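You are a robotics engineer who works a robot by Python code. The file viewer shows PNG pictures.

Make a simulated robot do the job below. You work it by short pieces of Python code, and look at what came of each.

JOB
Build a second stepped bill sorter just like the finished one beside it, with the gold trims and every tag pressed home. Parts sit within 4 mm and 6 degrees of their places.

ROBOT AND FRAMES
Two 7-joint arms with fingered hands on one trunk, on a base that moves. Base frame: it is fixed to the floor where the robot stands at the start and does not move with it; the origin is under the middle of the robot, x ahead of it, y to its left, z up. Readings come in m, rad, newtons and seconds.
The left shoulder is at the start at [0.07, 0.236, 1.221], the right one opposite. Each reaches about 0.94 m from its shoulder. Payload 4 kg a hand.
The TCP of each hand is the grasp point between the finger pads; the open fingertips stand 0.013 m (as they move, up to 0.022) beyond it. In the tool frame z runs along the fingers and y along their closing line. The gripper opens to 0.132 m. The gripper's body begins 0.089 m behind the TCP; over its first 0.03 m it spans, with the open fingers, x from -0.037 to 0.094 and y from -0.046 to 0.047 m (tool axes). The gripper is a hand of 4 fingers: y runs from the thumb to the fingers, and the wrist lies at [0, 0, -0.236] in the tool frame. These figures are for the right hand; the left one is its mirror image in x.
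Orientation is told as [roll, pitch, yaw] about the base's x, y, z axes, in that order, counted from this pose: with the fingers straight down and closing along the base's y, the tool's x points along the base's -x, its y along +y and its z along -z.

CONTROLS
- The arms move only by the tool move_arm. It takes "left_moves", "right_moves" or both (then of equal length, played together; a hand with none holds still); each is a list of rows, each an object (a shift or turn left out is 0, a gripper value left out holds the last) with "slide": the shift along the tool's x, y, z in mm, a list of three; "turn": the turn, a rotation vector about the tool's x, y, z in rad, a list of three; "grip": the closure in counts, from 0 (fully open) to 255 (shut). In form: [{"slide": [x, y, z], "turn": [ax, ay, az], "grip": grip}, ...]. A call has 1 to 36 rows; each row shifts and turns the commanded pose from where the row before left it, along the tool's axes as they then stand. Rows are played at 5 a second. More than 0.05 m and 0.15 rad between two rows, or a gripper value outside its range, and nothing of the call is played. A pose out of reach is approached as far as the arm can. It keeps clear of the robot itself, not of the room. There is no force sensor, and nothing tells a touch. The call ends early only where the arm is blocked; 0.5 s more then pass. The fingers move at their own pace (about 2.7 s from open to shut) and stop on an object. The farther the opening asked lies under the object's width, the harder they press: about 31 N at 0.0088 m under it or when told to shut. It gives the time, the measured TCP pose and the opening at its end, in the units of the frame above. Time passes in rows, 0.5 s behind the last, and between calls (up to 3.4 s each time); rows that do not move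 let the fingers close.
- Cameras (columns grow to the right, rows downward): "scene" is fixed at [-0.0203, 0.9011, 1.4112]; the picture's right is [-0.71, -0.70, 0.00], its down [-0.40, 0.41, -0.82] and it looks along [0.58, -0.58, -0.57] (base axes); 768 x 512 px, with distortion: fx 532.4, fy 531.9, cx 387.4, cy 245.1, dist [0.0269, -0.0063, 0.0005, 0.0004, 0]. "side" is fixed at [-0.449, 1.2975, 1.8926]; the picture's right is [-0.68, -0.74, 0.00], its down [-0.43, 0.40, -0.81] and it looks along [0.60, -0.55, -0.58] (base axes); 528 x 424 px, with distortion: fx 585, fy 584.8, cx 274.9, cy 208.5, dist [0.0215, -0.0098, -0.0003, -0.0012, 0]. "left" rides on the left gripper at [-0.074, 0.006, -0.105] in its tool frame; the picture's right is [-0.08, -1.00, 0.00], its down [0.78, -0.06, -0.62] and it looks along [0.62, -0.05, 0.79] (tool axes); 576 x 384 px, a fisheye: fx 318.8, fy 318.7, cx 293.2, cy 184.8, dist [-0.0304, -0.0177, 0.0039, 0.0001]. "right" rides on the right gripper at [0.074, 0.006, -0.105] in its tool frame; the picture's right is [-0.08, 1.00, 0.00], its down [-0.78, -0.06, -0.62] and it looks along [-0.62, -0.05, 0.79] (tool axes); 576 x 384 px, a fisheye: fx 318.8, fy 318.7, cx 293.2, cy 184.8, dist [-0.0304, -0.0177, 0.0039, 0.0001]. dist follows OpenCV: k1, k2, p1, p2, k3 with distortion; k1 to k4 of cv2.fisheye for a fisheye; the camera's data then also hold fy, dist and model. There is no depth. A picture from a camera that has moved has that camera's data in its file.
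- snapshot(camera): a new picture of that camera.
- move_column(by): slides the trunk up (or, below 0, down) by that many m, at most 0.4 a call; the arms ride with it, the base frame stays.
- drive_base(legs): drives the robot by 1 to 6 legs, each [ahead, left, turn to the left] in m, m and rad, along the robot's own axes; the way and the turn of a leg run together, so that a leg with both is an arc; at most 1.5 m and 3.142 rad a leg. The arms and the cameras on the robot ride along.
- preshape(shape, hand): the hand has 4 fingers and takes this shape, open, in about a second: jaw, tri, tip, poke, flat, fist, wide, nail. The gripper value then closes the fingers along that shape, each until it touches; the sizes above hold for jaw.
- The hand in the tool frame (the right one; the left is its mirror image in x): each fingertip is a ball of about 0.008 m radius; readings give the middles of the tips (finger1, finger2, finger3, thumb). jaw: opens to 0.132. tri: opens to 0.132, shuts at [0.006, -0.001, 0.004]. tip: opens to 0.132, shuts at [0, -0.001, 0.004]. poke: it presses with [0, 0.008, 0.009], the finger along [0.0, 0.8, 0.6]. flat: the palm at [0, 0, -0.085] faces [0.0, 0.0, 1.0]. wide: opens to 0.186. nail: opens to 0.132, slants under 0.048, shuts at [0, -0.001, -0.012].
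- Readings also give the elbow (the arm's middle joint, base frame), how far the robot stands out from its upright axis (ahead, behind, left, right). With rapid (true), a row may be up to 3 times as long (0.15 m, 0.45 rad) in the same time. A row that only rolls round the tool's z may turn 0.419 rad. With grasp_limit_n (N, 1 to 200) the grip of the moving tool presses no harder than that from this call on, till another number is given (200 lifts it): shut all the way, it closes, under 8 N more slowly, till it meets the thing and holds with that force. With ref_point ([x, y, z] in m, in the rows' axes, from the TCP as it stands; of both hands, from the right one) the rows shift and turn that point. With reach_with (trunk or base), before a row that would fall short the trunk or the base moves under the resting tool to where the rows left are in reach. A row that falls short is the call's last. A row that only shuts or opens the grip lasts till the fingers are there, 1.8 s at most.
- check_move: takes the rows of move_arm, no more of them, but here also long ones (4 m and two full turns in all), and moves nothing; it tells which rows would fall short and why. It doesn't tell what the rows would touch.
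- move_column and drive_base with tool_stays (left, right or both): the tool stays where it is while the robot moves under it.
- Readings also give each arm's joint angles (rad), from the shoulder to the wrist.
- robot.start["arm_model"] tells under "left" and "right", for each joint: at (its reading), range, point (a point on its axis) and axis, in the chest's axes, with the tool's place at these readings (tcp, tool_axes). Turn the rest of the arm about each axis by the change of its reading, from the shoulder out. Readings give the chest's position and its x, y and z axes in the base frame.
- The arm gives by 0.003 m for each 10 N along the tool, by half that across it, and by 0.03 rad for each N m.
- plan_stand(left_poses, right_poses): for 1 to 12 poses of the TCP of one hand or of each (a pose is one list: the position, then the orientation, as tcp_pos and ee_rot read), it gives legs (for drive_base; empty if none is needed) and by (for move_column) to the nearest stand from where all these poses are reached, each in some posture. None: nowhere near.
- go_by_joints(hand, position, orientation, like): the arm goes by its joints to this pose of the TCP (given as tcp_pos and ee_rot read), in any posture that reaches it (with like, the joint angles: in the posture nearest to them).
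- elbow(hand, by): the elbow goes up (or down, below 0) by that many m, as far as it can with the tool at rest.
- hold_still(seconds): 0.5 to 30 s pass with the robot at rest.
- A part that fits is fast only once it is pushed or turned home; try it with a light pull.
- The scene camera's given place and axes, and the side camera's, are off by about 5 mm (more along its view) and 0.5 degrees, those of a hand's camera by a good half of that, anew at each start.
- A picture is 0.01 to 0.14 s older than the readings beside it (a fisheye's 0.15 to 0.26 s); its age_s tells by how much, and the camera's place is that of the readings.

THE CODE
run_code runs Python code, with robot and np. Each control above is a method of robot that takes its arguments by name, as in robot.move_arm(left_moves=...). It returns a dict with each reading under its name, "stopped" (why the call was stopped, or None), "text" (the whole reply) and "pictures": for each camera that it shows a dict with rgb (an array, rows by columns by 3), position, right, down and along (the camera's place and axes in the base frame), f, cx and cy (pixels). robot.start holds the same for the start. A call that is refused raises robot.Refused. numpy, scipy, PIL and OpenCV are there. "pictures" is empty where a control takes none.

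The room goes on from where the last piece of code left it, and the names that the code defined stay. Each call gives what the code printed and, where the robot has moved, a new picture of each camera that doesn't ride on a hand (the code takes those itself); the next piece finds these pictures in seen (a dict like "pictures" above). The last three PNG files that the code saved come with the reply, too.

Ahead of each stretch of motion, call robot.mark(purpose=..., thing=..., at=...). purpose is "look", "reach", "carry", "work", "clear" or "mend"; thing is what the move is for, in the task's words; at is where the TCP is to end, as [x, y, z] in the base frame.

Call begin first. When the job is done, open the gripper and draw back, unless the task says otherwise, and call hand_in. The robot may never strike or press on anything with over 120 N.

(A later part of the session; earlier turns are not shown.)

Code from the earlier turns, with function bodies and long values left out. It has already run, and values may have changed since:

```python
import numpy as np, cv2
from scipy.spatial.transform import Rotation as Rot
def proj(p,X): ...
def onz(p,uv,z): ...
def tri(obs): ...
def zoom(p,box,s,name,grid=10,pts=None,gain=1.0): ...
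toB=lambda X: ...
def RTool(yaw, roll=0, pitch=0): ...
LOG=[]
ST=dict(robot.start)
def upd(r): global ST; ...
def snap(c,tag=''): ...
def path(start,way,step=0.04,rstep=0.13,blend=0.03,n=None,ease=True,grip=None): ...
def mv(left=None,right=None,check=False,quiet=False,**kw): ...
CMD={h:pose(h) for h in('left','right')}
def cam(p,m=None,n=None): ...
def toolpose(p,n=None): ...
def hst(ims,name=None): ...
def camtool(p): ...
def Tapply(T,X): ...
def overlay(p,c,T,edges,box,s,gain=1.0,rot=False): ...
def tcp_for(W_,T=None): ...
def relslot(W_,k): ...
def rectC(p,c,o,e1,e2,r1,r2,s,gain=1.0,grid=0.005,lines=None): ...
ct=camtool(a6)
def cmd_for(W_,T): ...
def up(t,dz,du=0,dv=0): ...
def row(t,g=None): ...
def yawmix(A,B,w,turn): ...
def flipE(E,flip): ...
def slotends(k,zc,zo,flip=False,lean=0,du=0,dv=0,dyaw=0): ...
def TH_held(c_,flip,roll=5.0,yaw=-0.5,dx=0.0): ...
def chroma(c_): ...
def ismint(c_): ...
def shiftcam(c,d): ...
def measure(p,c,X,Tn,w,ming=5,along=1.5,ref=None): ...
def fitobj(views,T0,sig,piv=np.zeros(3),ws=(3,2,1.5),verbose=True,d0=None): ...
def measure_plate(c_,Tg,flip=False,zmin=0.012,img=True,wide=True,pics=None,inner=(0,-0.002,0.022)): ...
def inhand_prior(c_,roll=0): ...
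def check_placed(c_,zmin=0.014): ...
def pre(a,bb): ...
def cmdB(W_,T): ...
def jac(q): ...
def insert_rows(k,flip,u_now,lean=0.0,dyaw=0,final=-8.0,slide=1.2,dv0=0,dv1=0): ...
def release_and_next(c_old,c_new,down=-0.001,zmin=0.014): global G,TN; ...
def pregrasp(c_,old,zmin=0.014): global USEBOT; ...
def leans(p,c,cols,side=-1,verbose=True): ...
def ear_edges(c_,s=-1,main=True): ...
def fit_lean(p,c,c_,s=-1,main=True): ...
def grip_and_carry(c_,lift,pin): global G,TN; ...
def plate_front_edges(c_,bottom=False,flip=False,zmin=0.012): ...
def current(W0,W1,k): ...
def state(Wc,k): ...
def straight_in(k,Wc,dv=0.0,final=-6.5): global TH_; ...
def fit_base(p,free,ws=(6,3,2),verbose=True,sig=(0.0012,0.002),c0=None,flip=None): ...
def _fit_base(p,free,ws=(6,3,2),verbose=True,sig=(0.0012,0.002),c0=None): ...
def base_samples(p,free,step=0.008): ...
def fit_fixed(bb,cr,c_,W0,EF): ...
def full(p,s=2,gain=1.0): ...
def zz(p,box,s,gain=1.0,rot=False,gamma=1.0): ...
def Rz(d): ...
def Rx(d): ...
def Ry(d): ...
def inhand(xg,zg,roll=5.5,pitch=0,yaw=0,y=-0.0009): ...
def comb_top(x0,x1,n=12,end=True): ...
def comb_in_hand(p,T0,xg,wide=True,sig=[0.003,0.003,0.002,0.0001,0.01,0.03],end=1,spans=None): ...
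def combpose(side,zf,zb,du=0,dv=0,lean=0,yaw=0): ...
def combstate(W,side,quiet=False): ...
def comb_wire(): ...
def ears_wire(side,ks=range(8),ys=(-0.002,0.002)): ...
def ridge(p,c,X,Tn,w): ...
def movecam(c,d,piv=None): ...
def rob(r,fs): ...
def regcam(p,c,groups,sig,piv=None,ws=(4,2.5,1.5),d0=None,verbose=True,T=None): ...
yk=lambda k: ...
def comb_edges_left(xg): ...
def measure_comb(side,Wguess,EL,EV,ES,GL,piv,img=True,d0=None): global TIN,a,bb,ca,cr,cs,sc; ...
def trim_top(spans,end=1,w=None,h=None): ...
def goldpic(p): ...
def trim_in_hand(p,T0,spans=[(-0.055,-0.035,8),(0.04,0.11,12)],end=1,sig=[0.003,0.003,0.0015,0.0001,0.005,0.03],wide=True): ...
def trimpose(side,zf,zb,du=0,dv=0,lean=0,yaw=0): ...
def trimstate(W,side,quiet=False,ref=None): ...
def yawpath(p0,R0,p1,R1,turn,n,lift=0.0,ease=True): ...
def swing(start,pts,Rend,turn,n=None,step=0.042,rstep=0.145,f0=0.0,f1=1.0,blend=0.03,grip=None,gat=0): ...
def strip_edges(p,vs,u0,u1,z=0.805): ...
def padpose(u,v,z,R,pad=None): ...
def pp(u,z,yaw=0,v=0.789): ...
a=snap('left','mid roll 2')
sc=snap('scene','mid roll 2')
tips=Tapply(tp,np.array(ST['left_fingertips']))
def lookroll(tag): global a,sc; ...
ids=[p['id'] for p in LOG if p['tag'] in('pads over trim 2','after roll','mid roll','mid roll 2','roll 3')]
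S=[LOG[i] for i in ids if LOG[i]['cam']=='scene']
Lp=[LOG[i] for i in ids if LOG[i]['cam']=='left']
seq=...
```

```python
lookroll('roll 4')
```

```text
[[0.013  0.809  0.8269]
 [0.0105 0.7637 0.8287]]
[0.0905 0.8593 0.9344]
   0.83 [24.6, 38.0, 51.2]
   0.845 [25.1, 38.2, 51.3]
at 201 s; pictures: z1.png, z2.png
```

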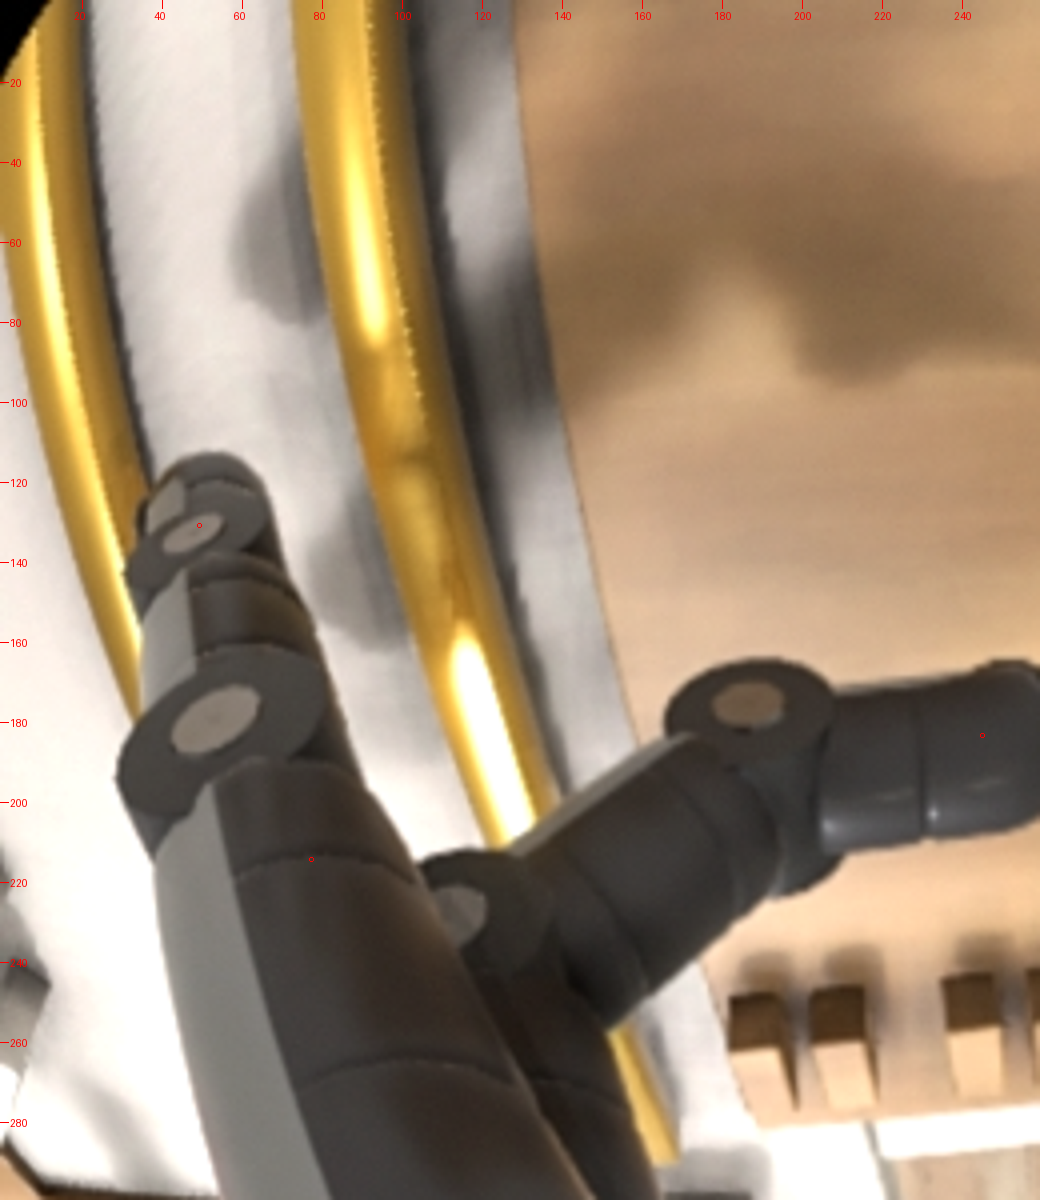

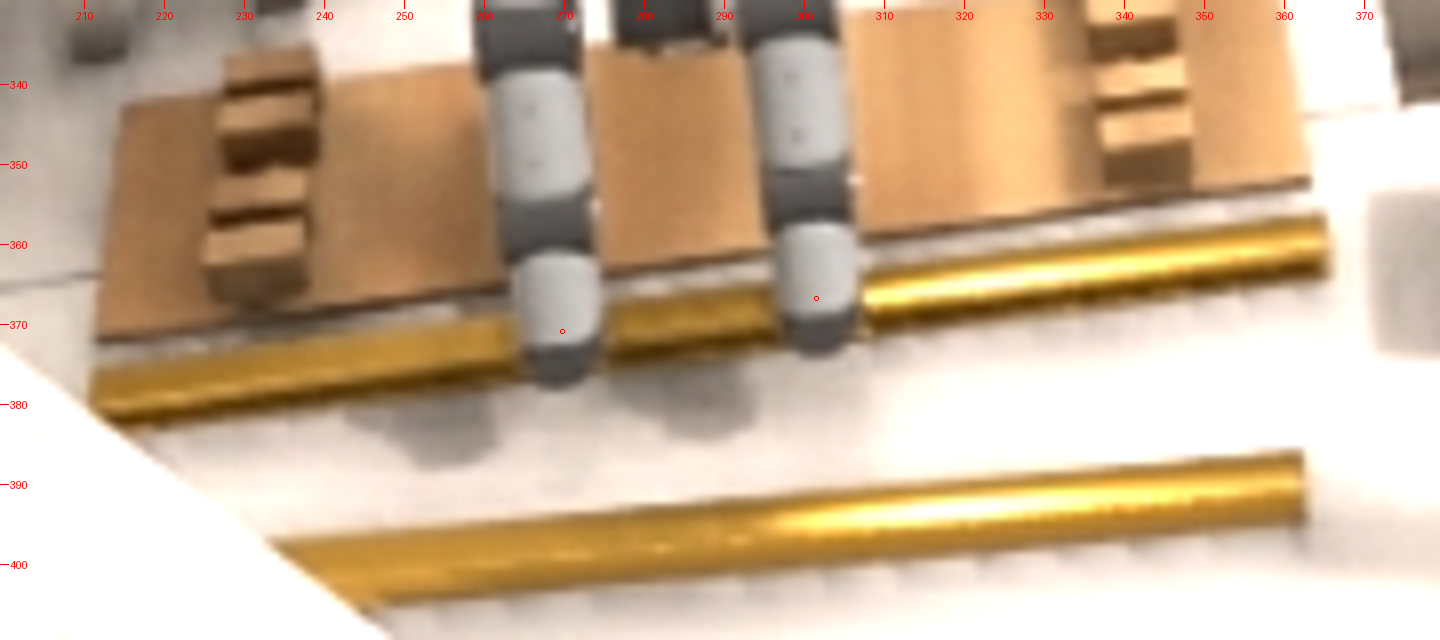

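```python
seq=[row(pp(0.032,0.827,-1.5)),row(pp(0.047,0.823,-1.5)),row(pp(0.0475,0.8135,-1.5)),row(pp(0.047,0.8106,-1.5)),row(pp(0.0447,0.8100,-1.5)),row(pp(0.0427,0.8126,-1.5)),row(pp(0.0399,0.8143,-1.5)),row(pp(0.0367,0.815,-1.5)),row(pp(0.0320,0.8152,-1.5)),row(pp(0.034,0.824,-1.5))]
mv(left=seq); print(np.array(ST['left_fingertips']))
```

```text
left T [0.136  0.7861 0.8337] rpyT [-12.15   1.15  88.34] gap 0.0202 q [1.676, 1.466, -2.105, 1.719, -1.026, 0.126, -2.482] elb [-0.06  0.57  1.26]
   err mm [-1.8 -1.4 -2.7] deg [-0.35 -0.14 -0.16] rows 10 t 203.4
[[-0.0228  0.103  -0.0126]
 [-0.0009  0.0183 -0.0107]
 [ 0.0233  0.1028 -0.0117]
 [-0.0004 -0.0204 -0.0123]]
at 203 s; pictures: scene, side
```

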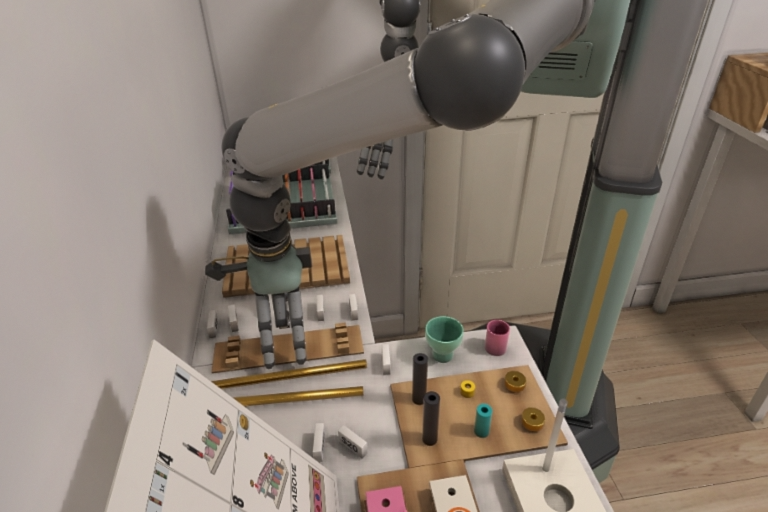

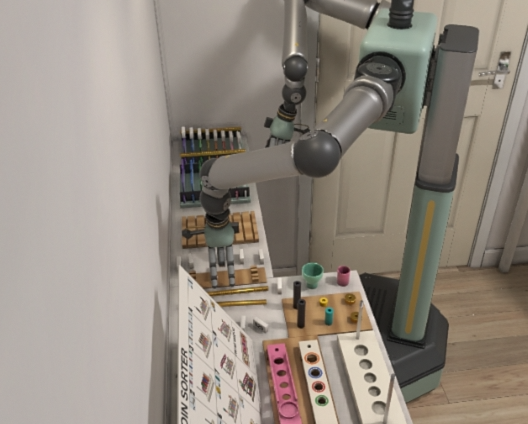

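```python
lookroll('roll 5')
```

```text
[[0.0342 0.8103 0.8246]
 [0.0332 0.7642 0.8247]]
[0.1121 0.8609 0.932 ]
   0.83 [16.5, 32.1, 53.0]
   0.845 [16.5, 32.0, 53.1]
at 203 s; pictures: z1.png, z2.png
```

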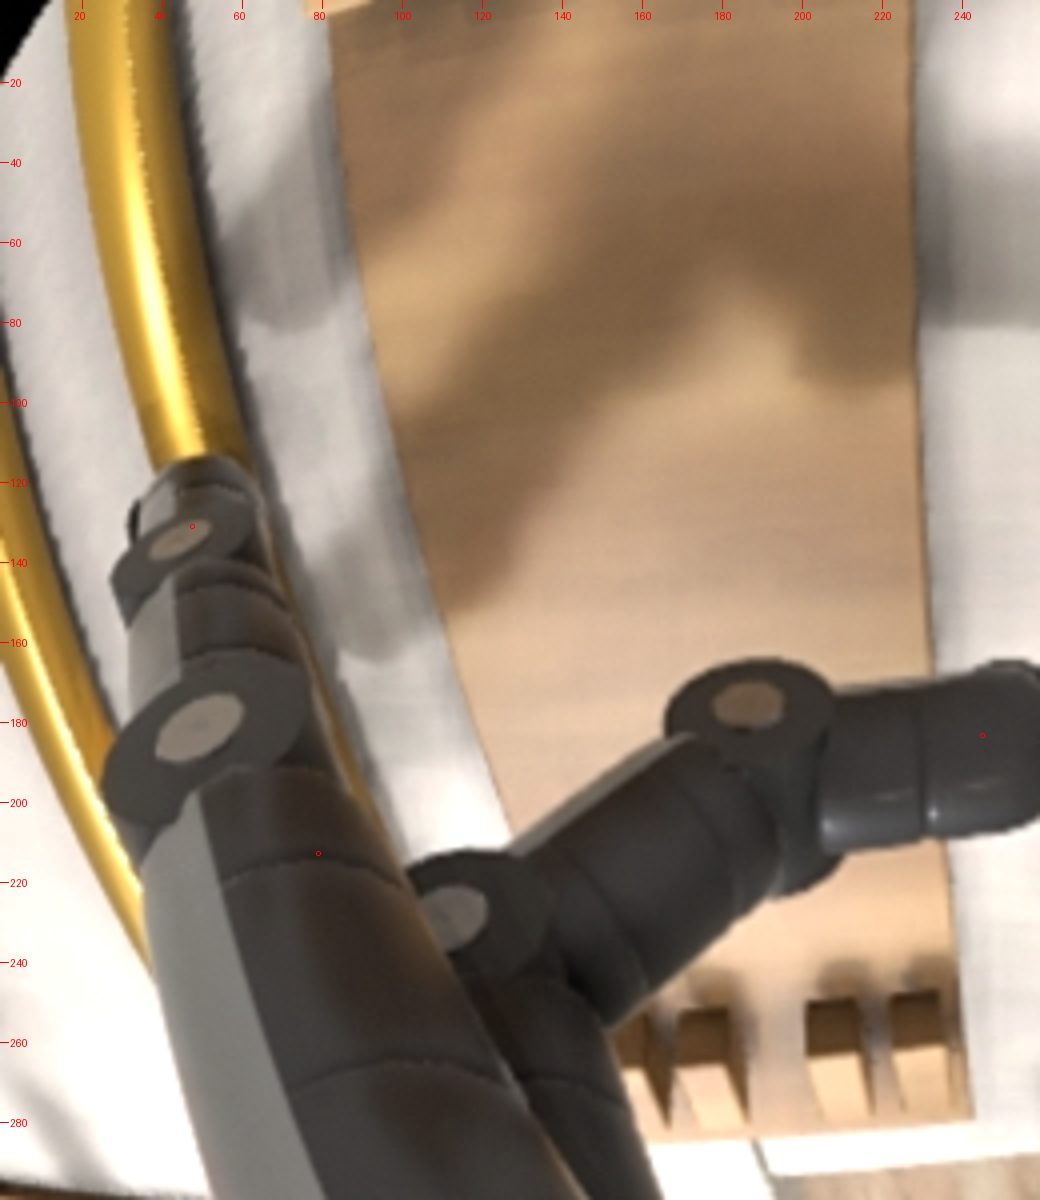

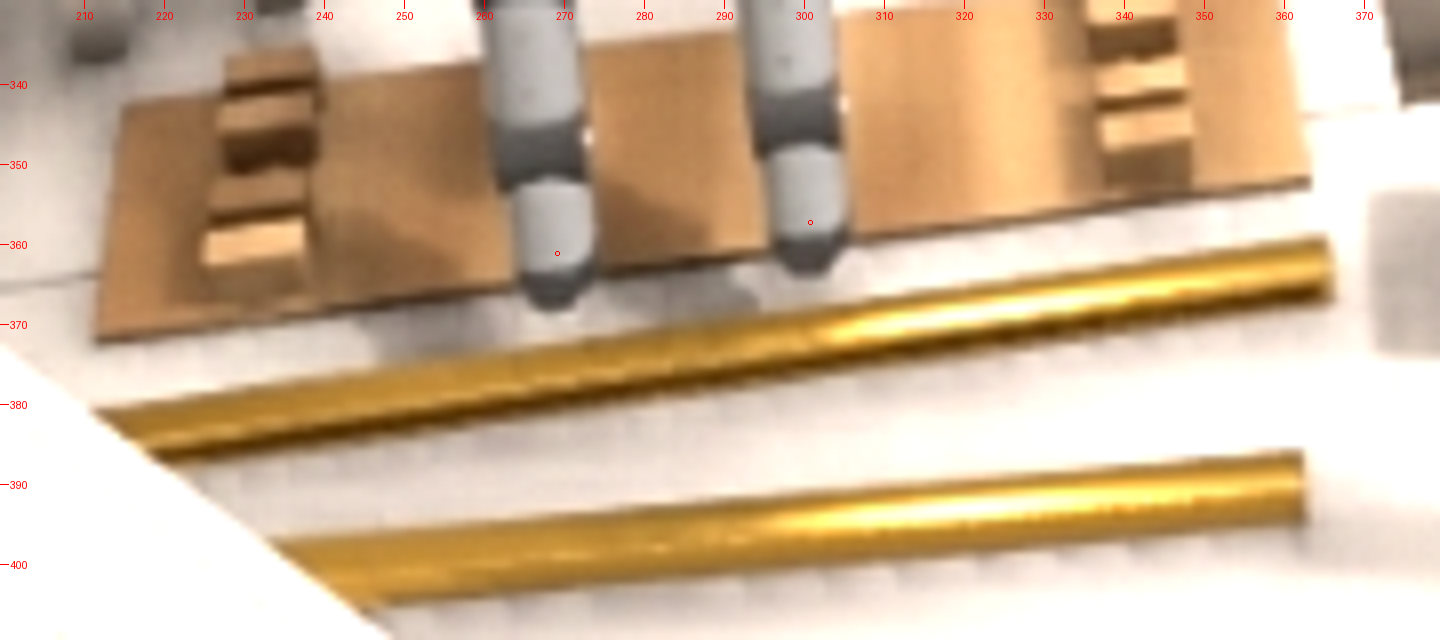

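```python
import inspect
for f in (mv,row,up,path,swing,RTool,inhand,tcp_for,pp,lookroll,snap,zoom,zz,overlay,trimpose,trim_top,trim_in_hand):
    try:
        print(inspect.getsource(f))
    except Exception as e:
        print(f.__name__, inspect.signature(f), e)
print(CMD)
s=snap('scene','s'); l=snap('left','l'); r=snap('right','r')
from PIL import Image
Image.fromarray(s['rgb']).save('z1.png'); Image.fromarray(l['rgb']).resize((1152,768),Image.LANCZOS).save('z2.png'); Image.fromarray(r['rgb'][::-1,::-1]).resize((1152,768),Image.LANCZOS).save('z3.png')
```

```text
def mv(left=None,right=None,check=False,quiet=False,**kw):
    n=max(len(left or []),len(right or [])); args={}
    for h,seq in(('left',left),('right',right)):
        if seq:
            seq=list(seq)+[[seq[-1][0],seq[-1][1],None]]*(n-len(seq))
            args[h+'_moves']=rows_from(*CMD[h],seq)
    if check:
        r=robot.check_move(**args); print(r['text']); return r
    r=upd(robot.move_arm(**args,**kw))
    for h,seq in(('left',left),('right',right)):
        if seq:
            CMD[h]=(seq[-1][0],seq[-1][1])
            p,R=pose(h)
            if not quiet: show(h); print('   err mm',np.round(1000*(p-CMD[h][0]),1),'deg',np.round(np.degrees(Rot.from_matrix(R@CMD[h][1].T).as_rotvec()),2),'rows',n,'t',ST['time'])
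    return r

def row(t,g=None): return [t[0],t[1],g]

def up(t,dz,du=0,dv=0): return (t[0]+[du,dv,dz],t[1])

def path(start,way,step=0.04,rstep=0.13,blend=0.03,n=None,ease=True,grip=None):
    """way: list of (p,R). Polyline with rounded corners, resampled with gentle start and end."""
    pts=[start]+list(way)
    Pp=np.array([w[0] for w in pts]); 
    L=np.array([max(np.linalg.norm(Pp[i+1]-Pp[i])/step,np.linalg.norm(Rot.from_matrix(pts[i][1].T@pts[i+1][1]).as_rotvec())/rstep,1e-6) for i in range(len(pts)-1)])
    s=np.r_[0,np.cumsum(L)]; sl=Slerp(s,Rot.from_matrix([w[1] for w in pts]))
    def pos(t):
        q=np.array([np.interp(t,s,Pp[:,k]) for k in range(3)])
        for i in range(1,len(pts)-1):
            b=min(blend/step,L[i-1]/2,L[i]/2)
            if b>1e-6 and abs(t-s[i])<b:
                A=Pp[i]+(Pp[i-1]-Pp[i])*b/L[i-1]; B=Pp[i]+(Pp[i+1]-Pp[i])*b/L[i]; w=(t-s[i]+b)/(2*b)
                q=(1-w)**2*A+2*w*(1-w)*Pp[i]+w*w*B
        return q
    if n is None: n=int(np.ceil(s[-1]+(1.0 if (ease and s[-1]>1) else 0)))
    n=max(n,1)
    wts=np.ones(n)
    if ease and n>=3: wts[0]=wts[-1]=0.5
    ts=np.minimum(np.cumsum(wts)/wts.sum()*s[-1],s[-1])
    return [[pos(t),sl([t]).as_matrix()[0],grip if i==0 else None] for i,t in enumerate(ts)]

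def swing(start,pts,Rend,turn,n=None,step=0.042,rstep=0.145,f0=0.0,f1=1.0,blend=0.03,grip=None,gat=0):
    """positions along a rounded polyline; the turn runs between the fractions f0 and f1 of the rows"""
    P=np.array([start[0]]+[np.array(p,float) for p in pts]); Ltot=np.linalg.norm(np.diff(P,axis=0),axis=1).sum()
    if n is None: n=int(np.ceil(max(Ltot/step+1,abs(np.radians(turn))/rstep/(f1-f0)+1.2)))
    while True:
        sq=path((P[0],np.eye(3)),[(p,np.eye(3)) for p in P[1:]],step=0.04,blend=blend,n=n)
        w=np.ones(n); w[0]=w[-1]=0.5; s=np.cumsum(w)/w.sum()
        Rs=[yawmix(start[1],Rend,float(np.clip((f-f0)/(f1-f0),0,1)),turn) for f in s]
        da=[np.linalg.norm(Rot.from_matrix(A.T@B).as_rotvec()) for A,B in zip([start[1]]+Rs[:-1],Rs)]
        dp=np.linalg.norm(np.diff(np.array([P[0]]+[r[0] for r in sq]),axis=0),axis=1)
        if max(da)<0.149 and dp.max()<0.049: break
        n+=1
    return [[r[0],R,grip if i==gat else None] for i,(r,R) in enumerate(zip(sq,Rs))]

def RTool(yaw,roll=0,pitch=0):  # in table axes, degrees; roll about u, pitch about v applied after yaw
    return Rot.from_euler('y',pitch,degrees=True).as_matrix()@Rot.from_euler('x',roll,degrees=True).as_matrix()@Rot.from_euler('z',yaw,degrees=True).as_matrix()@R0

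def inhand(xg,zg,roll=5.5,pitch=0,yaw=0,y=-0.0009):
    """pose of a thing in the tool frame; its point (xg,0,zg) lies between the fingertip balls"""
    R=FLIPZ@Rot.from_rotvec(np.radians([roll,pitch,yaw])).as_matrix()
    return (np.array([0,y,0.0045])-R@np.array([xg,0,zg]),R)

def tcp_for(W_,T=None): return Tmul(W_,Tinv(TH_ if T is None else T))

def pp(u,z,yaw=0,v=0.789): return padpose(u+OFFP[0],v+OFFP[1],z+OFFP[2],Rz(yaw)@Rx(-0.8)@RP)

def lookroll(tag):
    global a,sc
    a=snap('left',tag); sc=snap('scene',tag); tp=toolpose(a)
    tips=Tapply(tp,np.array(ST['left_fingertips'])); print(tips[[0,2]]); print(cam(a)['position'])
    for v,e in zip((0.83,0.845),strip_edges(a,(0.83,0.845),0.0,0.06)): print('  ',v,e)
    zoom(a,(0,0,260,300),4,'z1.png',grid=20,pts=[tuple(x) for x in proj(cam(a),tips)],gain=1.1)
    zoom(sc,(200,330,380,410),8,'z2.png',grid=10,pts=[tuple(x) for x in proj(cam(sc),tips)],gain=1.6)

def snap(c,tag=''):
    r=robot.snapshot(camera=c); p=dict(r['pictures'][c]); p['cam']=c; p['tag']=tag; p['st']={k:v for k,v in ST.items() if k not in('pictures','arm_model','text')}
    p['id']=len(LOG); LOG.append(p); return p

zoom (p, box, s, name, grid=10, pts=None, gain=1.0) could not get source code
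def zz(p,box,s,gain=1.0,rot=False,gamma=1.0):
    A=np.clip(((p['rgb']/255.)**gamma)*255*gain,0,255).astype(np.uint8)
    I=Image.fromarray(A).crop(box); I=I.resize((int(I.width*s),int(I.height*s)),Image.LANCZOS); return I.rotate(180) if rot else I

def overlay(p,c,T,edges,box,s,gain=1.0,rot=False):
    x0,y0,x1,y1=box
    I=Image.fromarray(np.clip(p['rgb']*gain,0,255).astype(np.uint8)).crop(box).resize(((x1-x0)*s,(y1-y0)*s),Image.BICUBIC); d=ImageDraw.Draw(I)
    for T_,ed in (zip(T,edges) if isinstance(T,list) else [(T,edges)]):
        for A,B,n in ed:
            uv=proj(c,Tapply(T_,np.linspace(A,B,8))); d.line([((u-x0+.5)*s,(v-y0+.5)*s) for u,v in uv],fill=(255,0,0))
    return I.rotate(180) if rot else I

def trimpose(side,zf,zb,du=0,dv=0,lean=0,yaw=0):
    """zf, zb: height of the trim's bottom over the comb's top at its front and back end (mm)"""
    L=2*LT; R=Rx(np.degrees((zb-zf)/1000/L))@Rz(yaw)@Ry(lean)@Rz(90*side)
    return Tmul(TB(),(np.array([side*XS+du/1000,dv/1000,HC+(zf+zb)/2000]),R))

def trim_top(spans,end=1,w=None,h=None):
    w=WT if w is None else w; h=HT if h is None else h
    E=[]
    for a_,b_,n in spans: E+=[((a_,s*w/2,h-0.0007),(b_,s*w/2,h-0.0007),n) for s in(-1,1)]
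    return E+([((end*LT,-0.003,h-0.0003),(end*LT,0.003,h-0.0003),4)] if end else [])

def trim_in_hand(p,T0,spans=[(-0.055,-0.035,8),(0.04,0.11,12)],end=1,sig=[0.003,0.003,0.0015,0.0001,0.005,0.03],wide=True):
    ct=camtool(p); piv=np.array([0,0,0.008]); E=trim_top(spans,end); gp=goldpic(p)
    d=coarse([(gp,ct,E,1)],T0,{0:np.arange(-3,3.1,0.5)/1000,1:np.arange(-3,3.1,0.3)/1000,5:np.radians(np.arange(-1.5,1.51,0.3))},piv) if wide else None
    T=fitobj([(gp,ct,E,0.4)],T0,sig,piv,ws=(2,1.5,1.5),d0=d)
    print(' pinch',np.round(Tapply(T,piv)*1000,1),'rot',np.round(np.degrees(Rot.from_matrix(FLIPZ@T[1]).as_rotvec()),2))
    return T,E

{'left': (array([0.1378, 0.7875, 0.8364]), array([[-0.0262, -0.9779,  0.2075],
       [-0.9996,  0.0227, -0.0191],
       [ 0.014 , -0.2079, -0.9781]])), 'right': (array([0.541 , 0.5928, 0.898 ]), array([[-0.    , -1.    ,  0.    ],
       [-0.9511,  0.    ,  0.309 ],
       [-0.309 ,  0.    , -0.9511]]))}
at 203 s; pictures: z1.png, z2.png, z3.png
```

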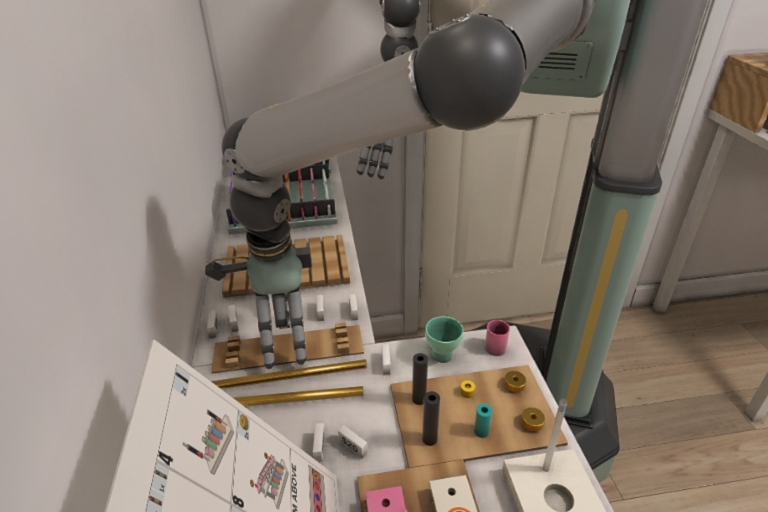

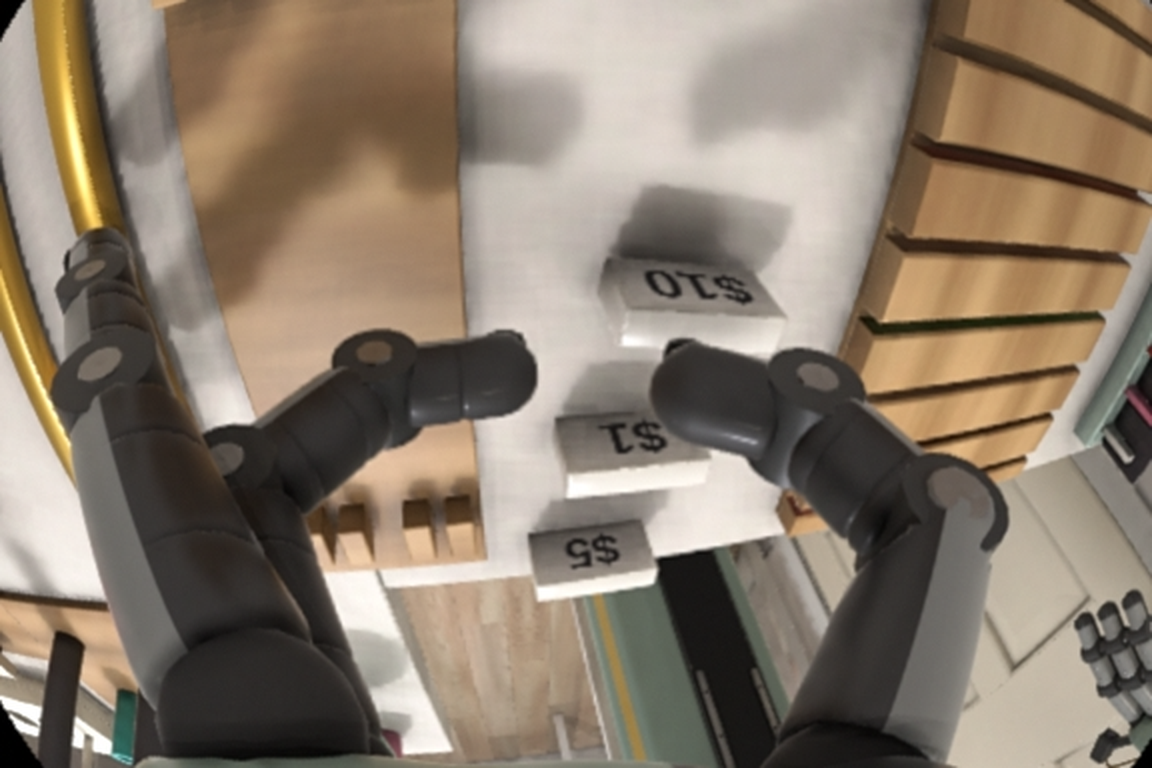

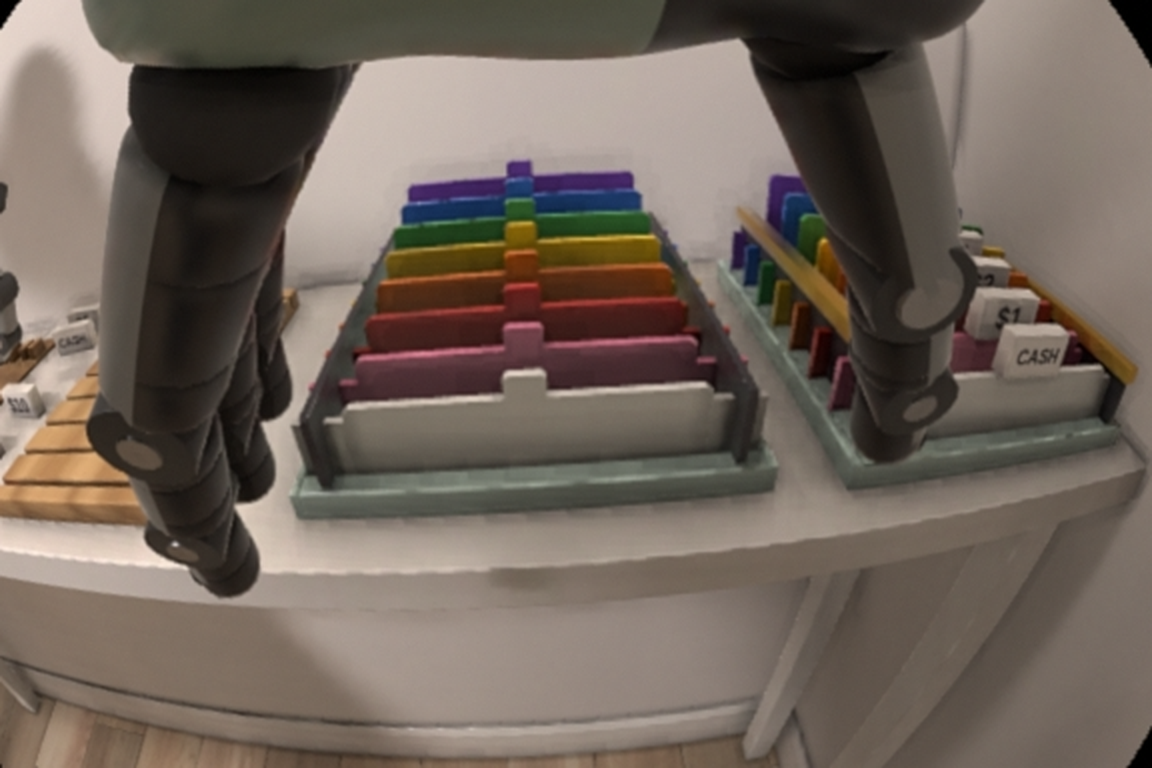

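```python
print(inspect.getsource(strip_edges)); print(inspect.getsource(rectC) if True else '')
t0=CMD['left']
H1=(np.array([0.100,0.785,0.858]),RTool(90,0,-4))
H2=(np.array([0.0235,0.7815,0.836]),RTool(90,0,-2))
robot.mark(purpose='mend',thing='gold trim',at=list(toB(H2[0])))
r=mv(left=path(t0,[(np.array([0.128,0.787,0.853]),RTool(89,0,-8)),H1],n=3,blend=0.01))
r=upd(robot.preshape(shape='jaw',hand='left'))
sq=path(CMD['left'],[(np.array([0.04,0.782,0.855]),H2[1]),H2],n=10,grip=223,blend=0.02)
r=mv(left=sq,grasp_limit_n=22)
print(ST['left_fingertips'])
```

```text
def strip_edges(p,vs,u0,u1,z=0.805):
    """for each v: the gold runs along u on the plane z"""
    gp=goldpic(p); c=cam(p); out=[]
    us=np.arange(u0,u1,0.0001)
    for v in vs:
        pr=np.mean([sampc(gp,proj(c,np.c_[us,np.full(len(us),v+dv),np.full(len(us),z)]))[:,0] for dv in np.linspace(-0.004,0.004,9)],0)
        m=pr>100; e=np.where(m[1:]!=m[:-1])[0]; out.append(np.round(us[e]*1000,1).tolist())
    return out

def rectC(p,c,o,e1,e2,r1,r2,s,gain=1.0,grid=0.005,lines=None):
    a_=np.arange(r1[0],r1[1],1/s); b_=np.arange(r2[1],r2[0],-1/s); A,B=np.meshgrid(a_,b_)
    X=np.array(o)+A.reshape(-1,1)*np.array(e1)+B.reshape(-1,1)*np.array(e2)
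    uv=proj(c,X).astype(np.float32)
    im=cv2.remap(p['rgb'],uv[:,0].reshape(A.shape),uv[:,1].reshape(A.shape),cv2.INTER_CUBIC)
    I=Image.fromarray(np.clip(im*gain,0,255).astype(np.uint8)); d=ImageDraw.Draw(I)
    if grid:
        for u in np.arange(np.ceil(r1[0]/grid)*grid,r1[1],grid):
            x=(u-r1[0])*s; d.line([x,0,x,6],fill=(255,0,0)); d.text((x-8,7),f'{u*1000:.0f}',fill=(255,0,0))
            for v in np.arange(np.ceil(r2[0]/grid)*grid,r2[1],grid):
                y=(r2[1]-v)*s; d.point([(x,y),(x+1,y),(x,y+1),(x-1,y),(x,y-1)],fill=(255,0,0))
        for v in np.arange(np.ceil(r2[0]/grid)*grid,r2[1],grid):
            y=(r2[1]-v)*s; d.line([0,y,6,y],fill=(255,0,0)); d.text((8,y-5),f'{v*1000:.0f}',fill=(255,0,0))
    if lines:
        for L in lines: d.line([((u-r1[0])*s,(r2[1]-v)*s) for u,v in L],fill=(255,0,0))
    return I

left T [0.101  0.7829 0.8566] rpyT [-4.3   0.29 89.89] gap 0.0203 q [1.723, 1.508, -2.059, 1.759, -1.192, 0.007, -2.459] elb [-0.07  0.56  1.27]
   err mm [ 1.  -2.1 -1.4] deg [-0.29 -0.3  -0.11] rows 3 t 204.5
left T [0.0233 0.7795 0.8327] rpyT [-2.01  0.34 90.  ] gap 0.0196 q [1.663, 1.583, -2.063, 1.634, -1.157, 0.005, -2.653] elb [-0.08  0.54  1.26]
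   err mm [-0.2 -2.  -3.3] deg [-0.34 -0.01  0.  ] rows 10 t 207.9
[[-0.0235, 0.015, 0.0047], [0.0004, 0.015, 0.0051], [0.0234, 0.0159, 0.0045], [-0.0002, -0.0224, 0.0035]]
at 208 s; pictures: scene, side
```

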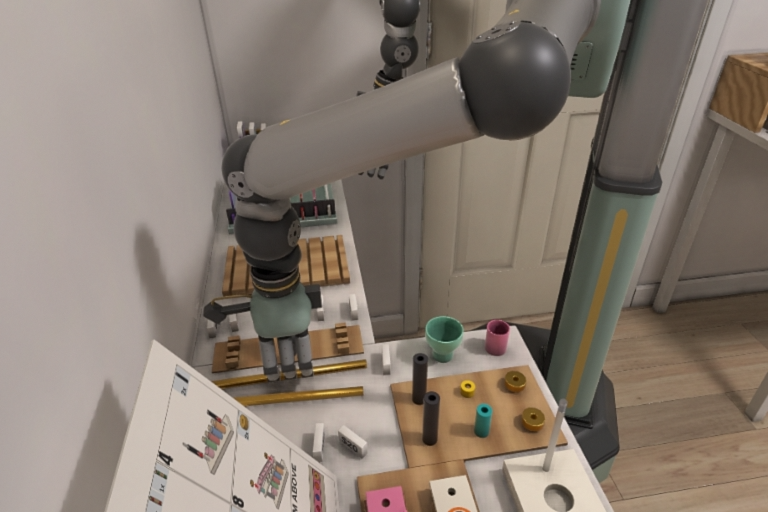

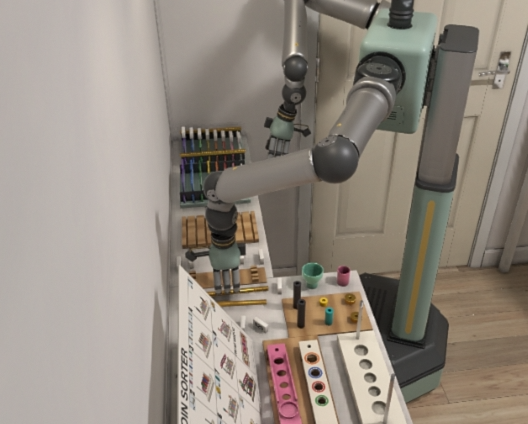

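```python
a=snap('left','hov2'); aH=a; tp=toolpose(a); print(ST['time'],tp[0],np.round(np.degrees(Rot.from_matrix(tp[1]@RTool(90).T).as_rotvec()),2),ST['left_fingertips'])
print(CMD['left'][0])
for v,e in zip((0.70,0.72,0.81,0.83,0.85,0.87),strip_edges(a,(0.70,0.72,0.81,0.83,0.85,0.87),-0.04,0.05,z=0.8088)): print(v,e)
zz(a,(0,0,576,384),2).save('z1.png')
I1=rectC(a,cam(a),(0,0,0.8090),(1,0,0),(0,1,0),(-0.04,0.13),(0.65,0.91),3500,grid=0.01)
I2=rectC(a,cam(a),(0,0,0.8165),(1,0,0),(0,1,0),(-0.04,0.13),(0.65,0.91),3500,grid=0.01)
hst([I1,I2]).save('z2.png')
```

```text
207.9 [0.022  0.7783 0.8333] [-0.3  -1.99 -0.07] [[-0.0235, 0.015, 0.0047], [0.0004, 0.015, 0.0051], [0.0234, 0.0159, 0.0045], [-0.0002, -0.0224, 0.0035]]
[0.0235 0.7815 0.836 ]
0.7 [18.4, 27.9]
0.72 [18.3, 19.0, 19.7, 28.0, 48.8]
0.81 [-21.2, -10.7, 17.9, 28.2, 48.4]
0.83 [-19.7, -9.2, 18.0, 28.3, 48.3]
0.85 [-18.9, -10.6, -10.1, -8.6, 17.4, 27.6, 48.0]
0.87 [-19.8, -11.5, -11.1, -9.7, 15.9, 25.8, 45.7]
at 208 s; pictures: z1.png, z2.png
```

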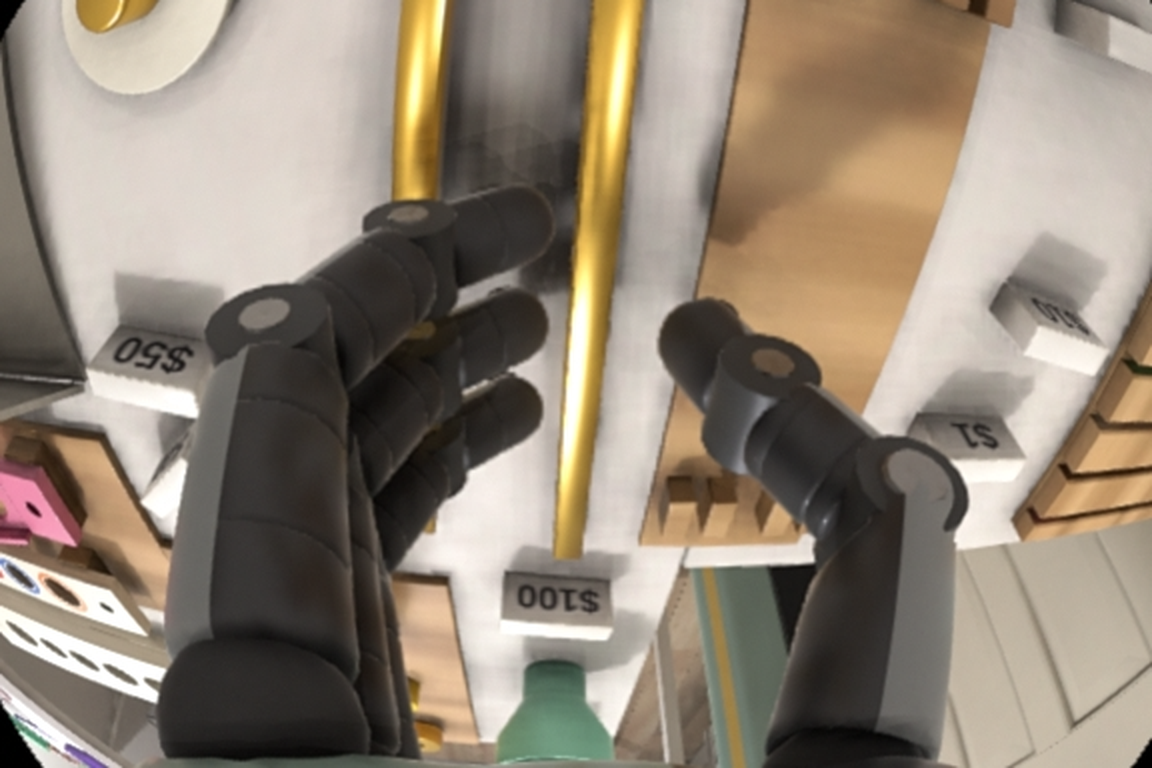

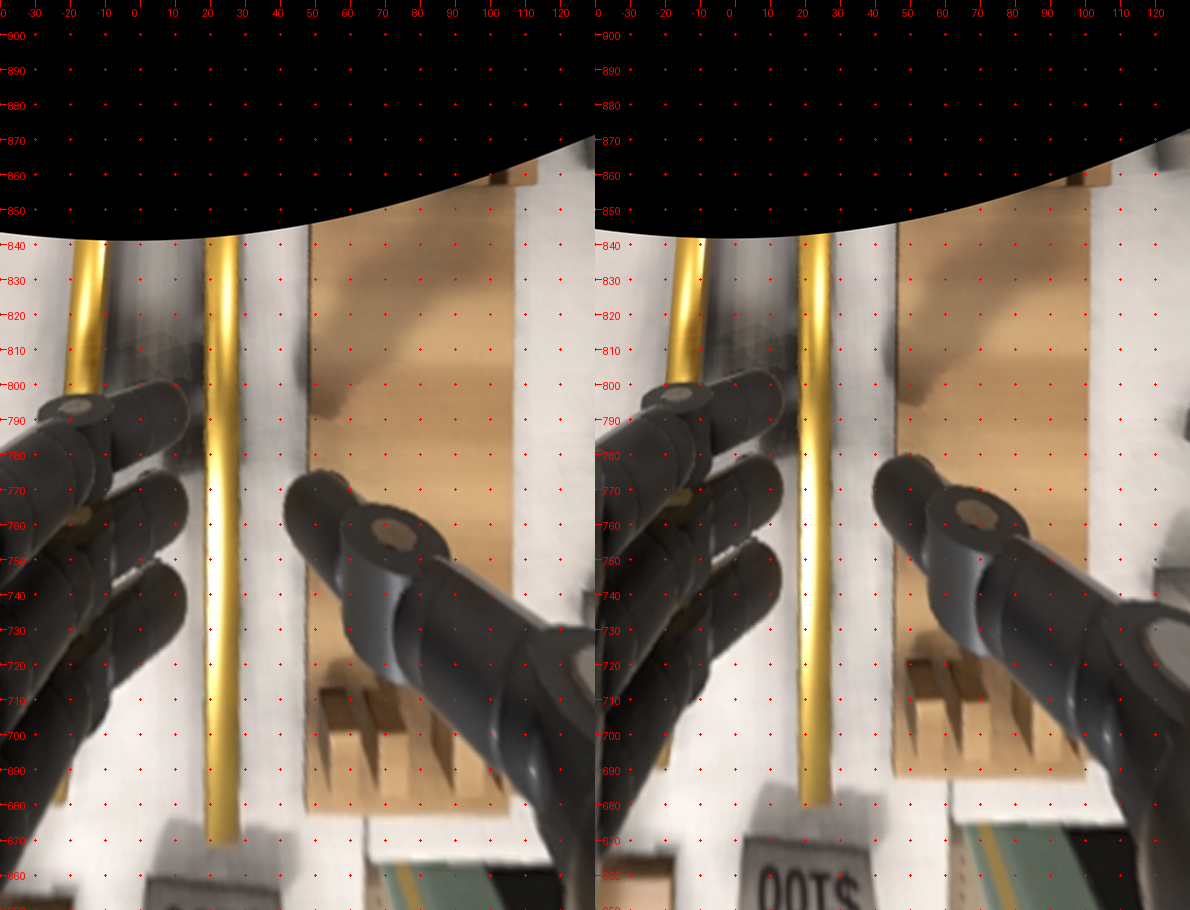

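```python
rr=robot.snapshot(camera='left'); print([k for k in rr.keys()]); print(rr.get('left_fingertips'),rr.get('time'))
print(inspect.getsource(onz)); 
ct=camtool(a); print(ct['position'])
def onplane(c,uv,n,d):
    X0=np.array(c['position']); 
    # ray by two z-planes
    P1=onz(c,uv,X0[2]+0.05) ; dirv=np.array(P1).reshape(-1,3)[0]-X0
    t=(d-n@X0)/(n@dirv); return X0+t*dirv
for nm,uv,x in (('f hub',(204,107),-0.031),('f hub edgeL',(181.5,111),-0.031),('f hub edgeR',(228,108),-0.031),('f kn',(131,157),-0.032),('f kn L',(103,163),-0.032),('f kn R',(166,160),-0.032),('t hub',(385,181),-0.009),('t kn',(455,235),-0.010)):
    print(nm,np.round(onplane(ct,uv,np.array([1.,0,0]),x)*1000,1))
tips=np.array(ST['left_fingertips'])
zoom(a,(80,70,500,300),3,'z1.png',grid=20,pts=[tuple(x) for x in proj(ct,tips)],gain=1.6)
for yaw in (90,101.6):
    R1=Rz(yaw-90)@RTool(90,0,5.5); R2=Rz(yaw-90)@RTool(90,0,-52)
    p1=np.array([0.065 if yaw==90 else 0.0825,0.782,0.826])
    mv(left=path(CMD['left'],[(p1,R1)])+path((p1,R1),[(p1,R2)]),check=True)
```

```text
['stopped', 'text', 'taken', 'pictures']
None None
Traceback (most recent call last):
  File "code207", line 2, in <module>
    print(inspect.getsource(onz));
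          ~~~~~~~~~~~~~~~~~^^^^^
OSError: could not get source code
at 208 s; pictures: none, as the robot has not moved
```

```python
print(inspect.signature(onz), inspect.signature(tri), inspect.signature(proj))
ct=camtool(a); print(ct['position'])
def onplane(c,uv,n,d):
    X0=np.array(c['position']); 
    dirv=None
    for s_ in (0.05,-0.05):
        P1=np.array(onz(c,uv,X0[2]+s_)).reshape(-1,3)[0]
        if (P1-X0)@np.array(c['along'])>0: dirv=P1-X0
    t=(d-np.array(n)@X0)/(np.array(n)@dirv); return X0+t*dirv
for nm,uv,x in (('f hub',(204,107),-0.031),('f hub edgeL',(181.5,111),-0.031),('f hub edgeR',(228,108),-0.031),('f kn',(131,157),-0.032),('f kn L',(103,163),-0.032),('f kn R',(166,160),-0.032),('t hub',(385,181),-0.009),('t kn',(455,235),-0.010)):
    print(nm,np.round(onplane(ct,uv,np.array([1.,0,0]),x)*1000,1))
tips=np.array(ST['left_fingertips'])
zoom(a,(80,70,500,300),3,'z1.png',grid=20,pts=[tuple(x) for x in proj(ct,tips)],gain=1.6)
for yaw in (90,101.6):
    R1=Rz(yaw-90)@RTool(90,0,5.5); R2=Rz(yaw-90)@RTool(90,0,-52)
    p1=np.array([0.065 if yaw==90 else 0.0825,0.782,0.826])
    mv(left=path(CMD['left'],[(p1,R1)])+path((p1,R1),[(p1,R2)]),check=True)
```

```text
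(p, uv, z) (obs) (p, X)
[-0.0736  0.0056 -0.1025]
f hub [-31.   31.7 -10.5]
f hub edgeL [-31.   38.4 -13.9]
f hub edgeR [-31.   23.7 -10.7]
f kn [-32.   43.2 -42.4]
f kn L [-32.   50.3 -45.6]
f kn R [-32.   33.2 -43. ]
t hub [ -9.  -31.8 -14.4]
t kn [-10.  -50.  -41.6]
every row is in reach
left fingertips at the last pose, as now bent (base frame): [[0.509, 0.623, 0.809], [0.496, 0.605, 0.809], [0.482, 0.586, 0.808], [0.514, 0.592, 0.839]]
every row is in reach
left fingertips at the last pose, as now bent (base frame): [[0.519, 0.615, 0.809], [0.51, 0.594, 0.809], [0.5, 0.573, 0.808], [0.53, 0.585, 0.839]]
at 208 s; pictures: scene, side, z1.png
```

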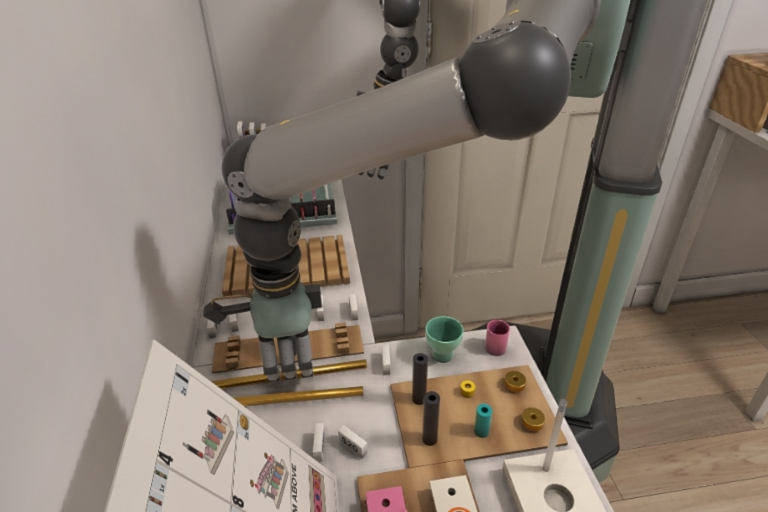

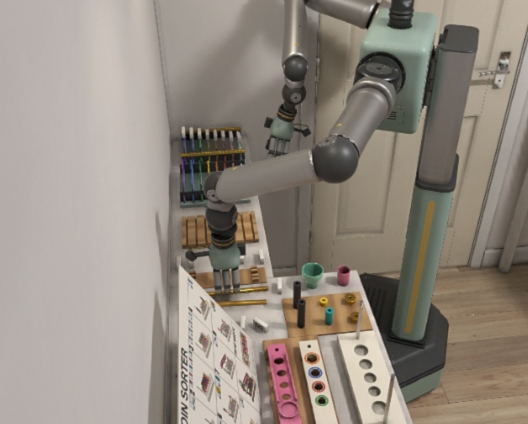

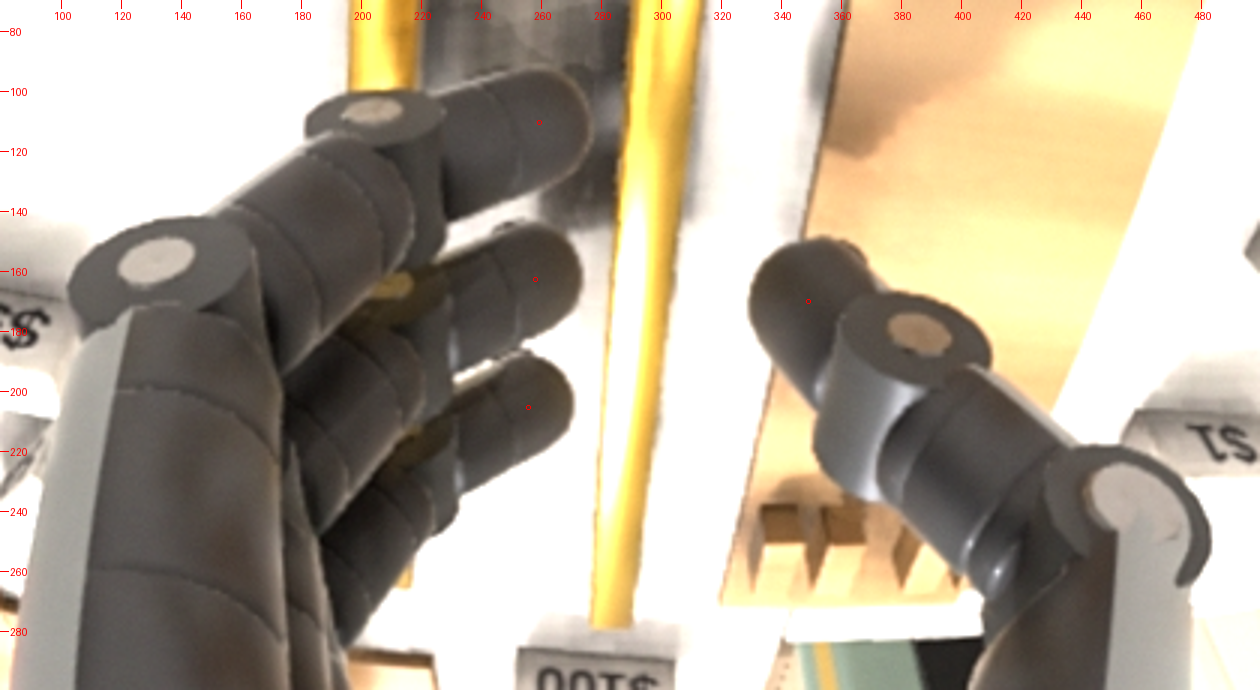

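```python
G0=(np.array([0.0228,0.7865,0.8228]),RTool(90,0.25,-2))
robot.mark(purpose='mend',thing='gold trim',at=list(toB(np.array([0.0228,0.7865,0.817]))))
r=mv(left=path(CMD['left'],[(np.array([0.0228,0.7865,0.828]),G0[1]),G0],n=3,grip=227,blend=0.004),grasp_limit_n=22)
print(ST['left_fingertips'])
```

```text
left T [0.0235 0.784  0.8212] rpyT [-2.12  0.17 90.  ] gap 0.0139 q [1.632, 1.553, -2.08, 1.599, -1.107, 0.021, -2.656] elb [-0.08  0.54  1.26]
   err mm [ 0.7 -2.5 -1.6] deg [-0.42 -0.12 -0.  ] rows 3 t 208.9
[[-0.0235, 0.015, 0.0047], [0.0004, 0.015, 0.0051], [0.0231, 0.015, 0.006], [0.0002, -0.0165, 0.0032]]
at 209 s; pictures: scene, side
```

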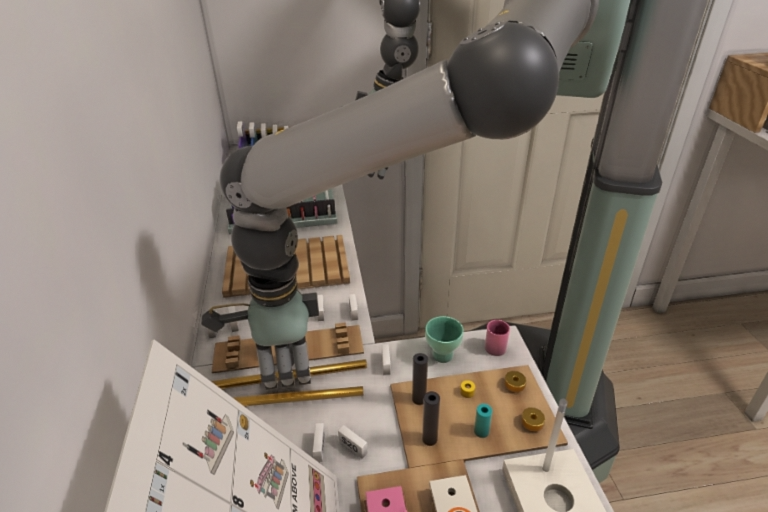

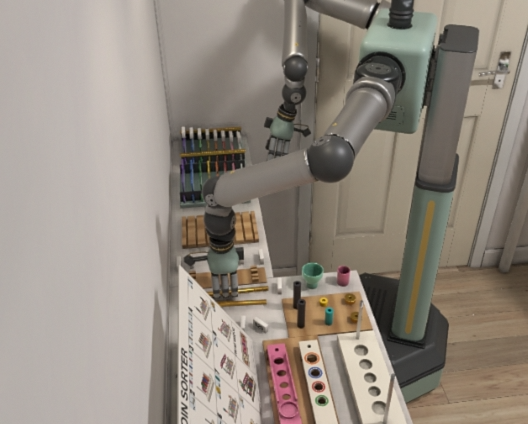

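```python
a=snap('left','pre2'); tp=toolpose(a); print(tp[0]); tips=Tapply(tp,np.array(ST['left_fingertips'])); print(tips)
for v,e in zip((0.70,0.72,0.82,0.835),strip_edges(a,(0.70,0.72,0.82,0.835),0.0,0.055,z=0.8088)): print(v,e)
zoom(a,(160,20,440,320),4,'z1.png',grid=20,pts=[tuple(x) for x in proj(cam(a),tips)],gain=1.2)
```

```text
[0.0229 0.7841 0.8219]
[[0.0081 0.8076 0.8166]
 [0.0081 0.7837 0.8162]
 [0.0081 0.761  0.8154]
 [0.0395 0.7839 0.8192]]
0.7 [19.9, 29.4, 50.6, 52.0]
0.72 [19.9, 29.7, 50.2]
0.82 [19.4, 29.9, 50.0]
0.835 [19.6, 29.9, 49.9]
at 209 s; pictures: z1.png
```

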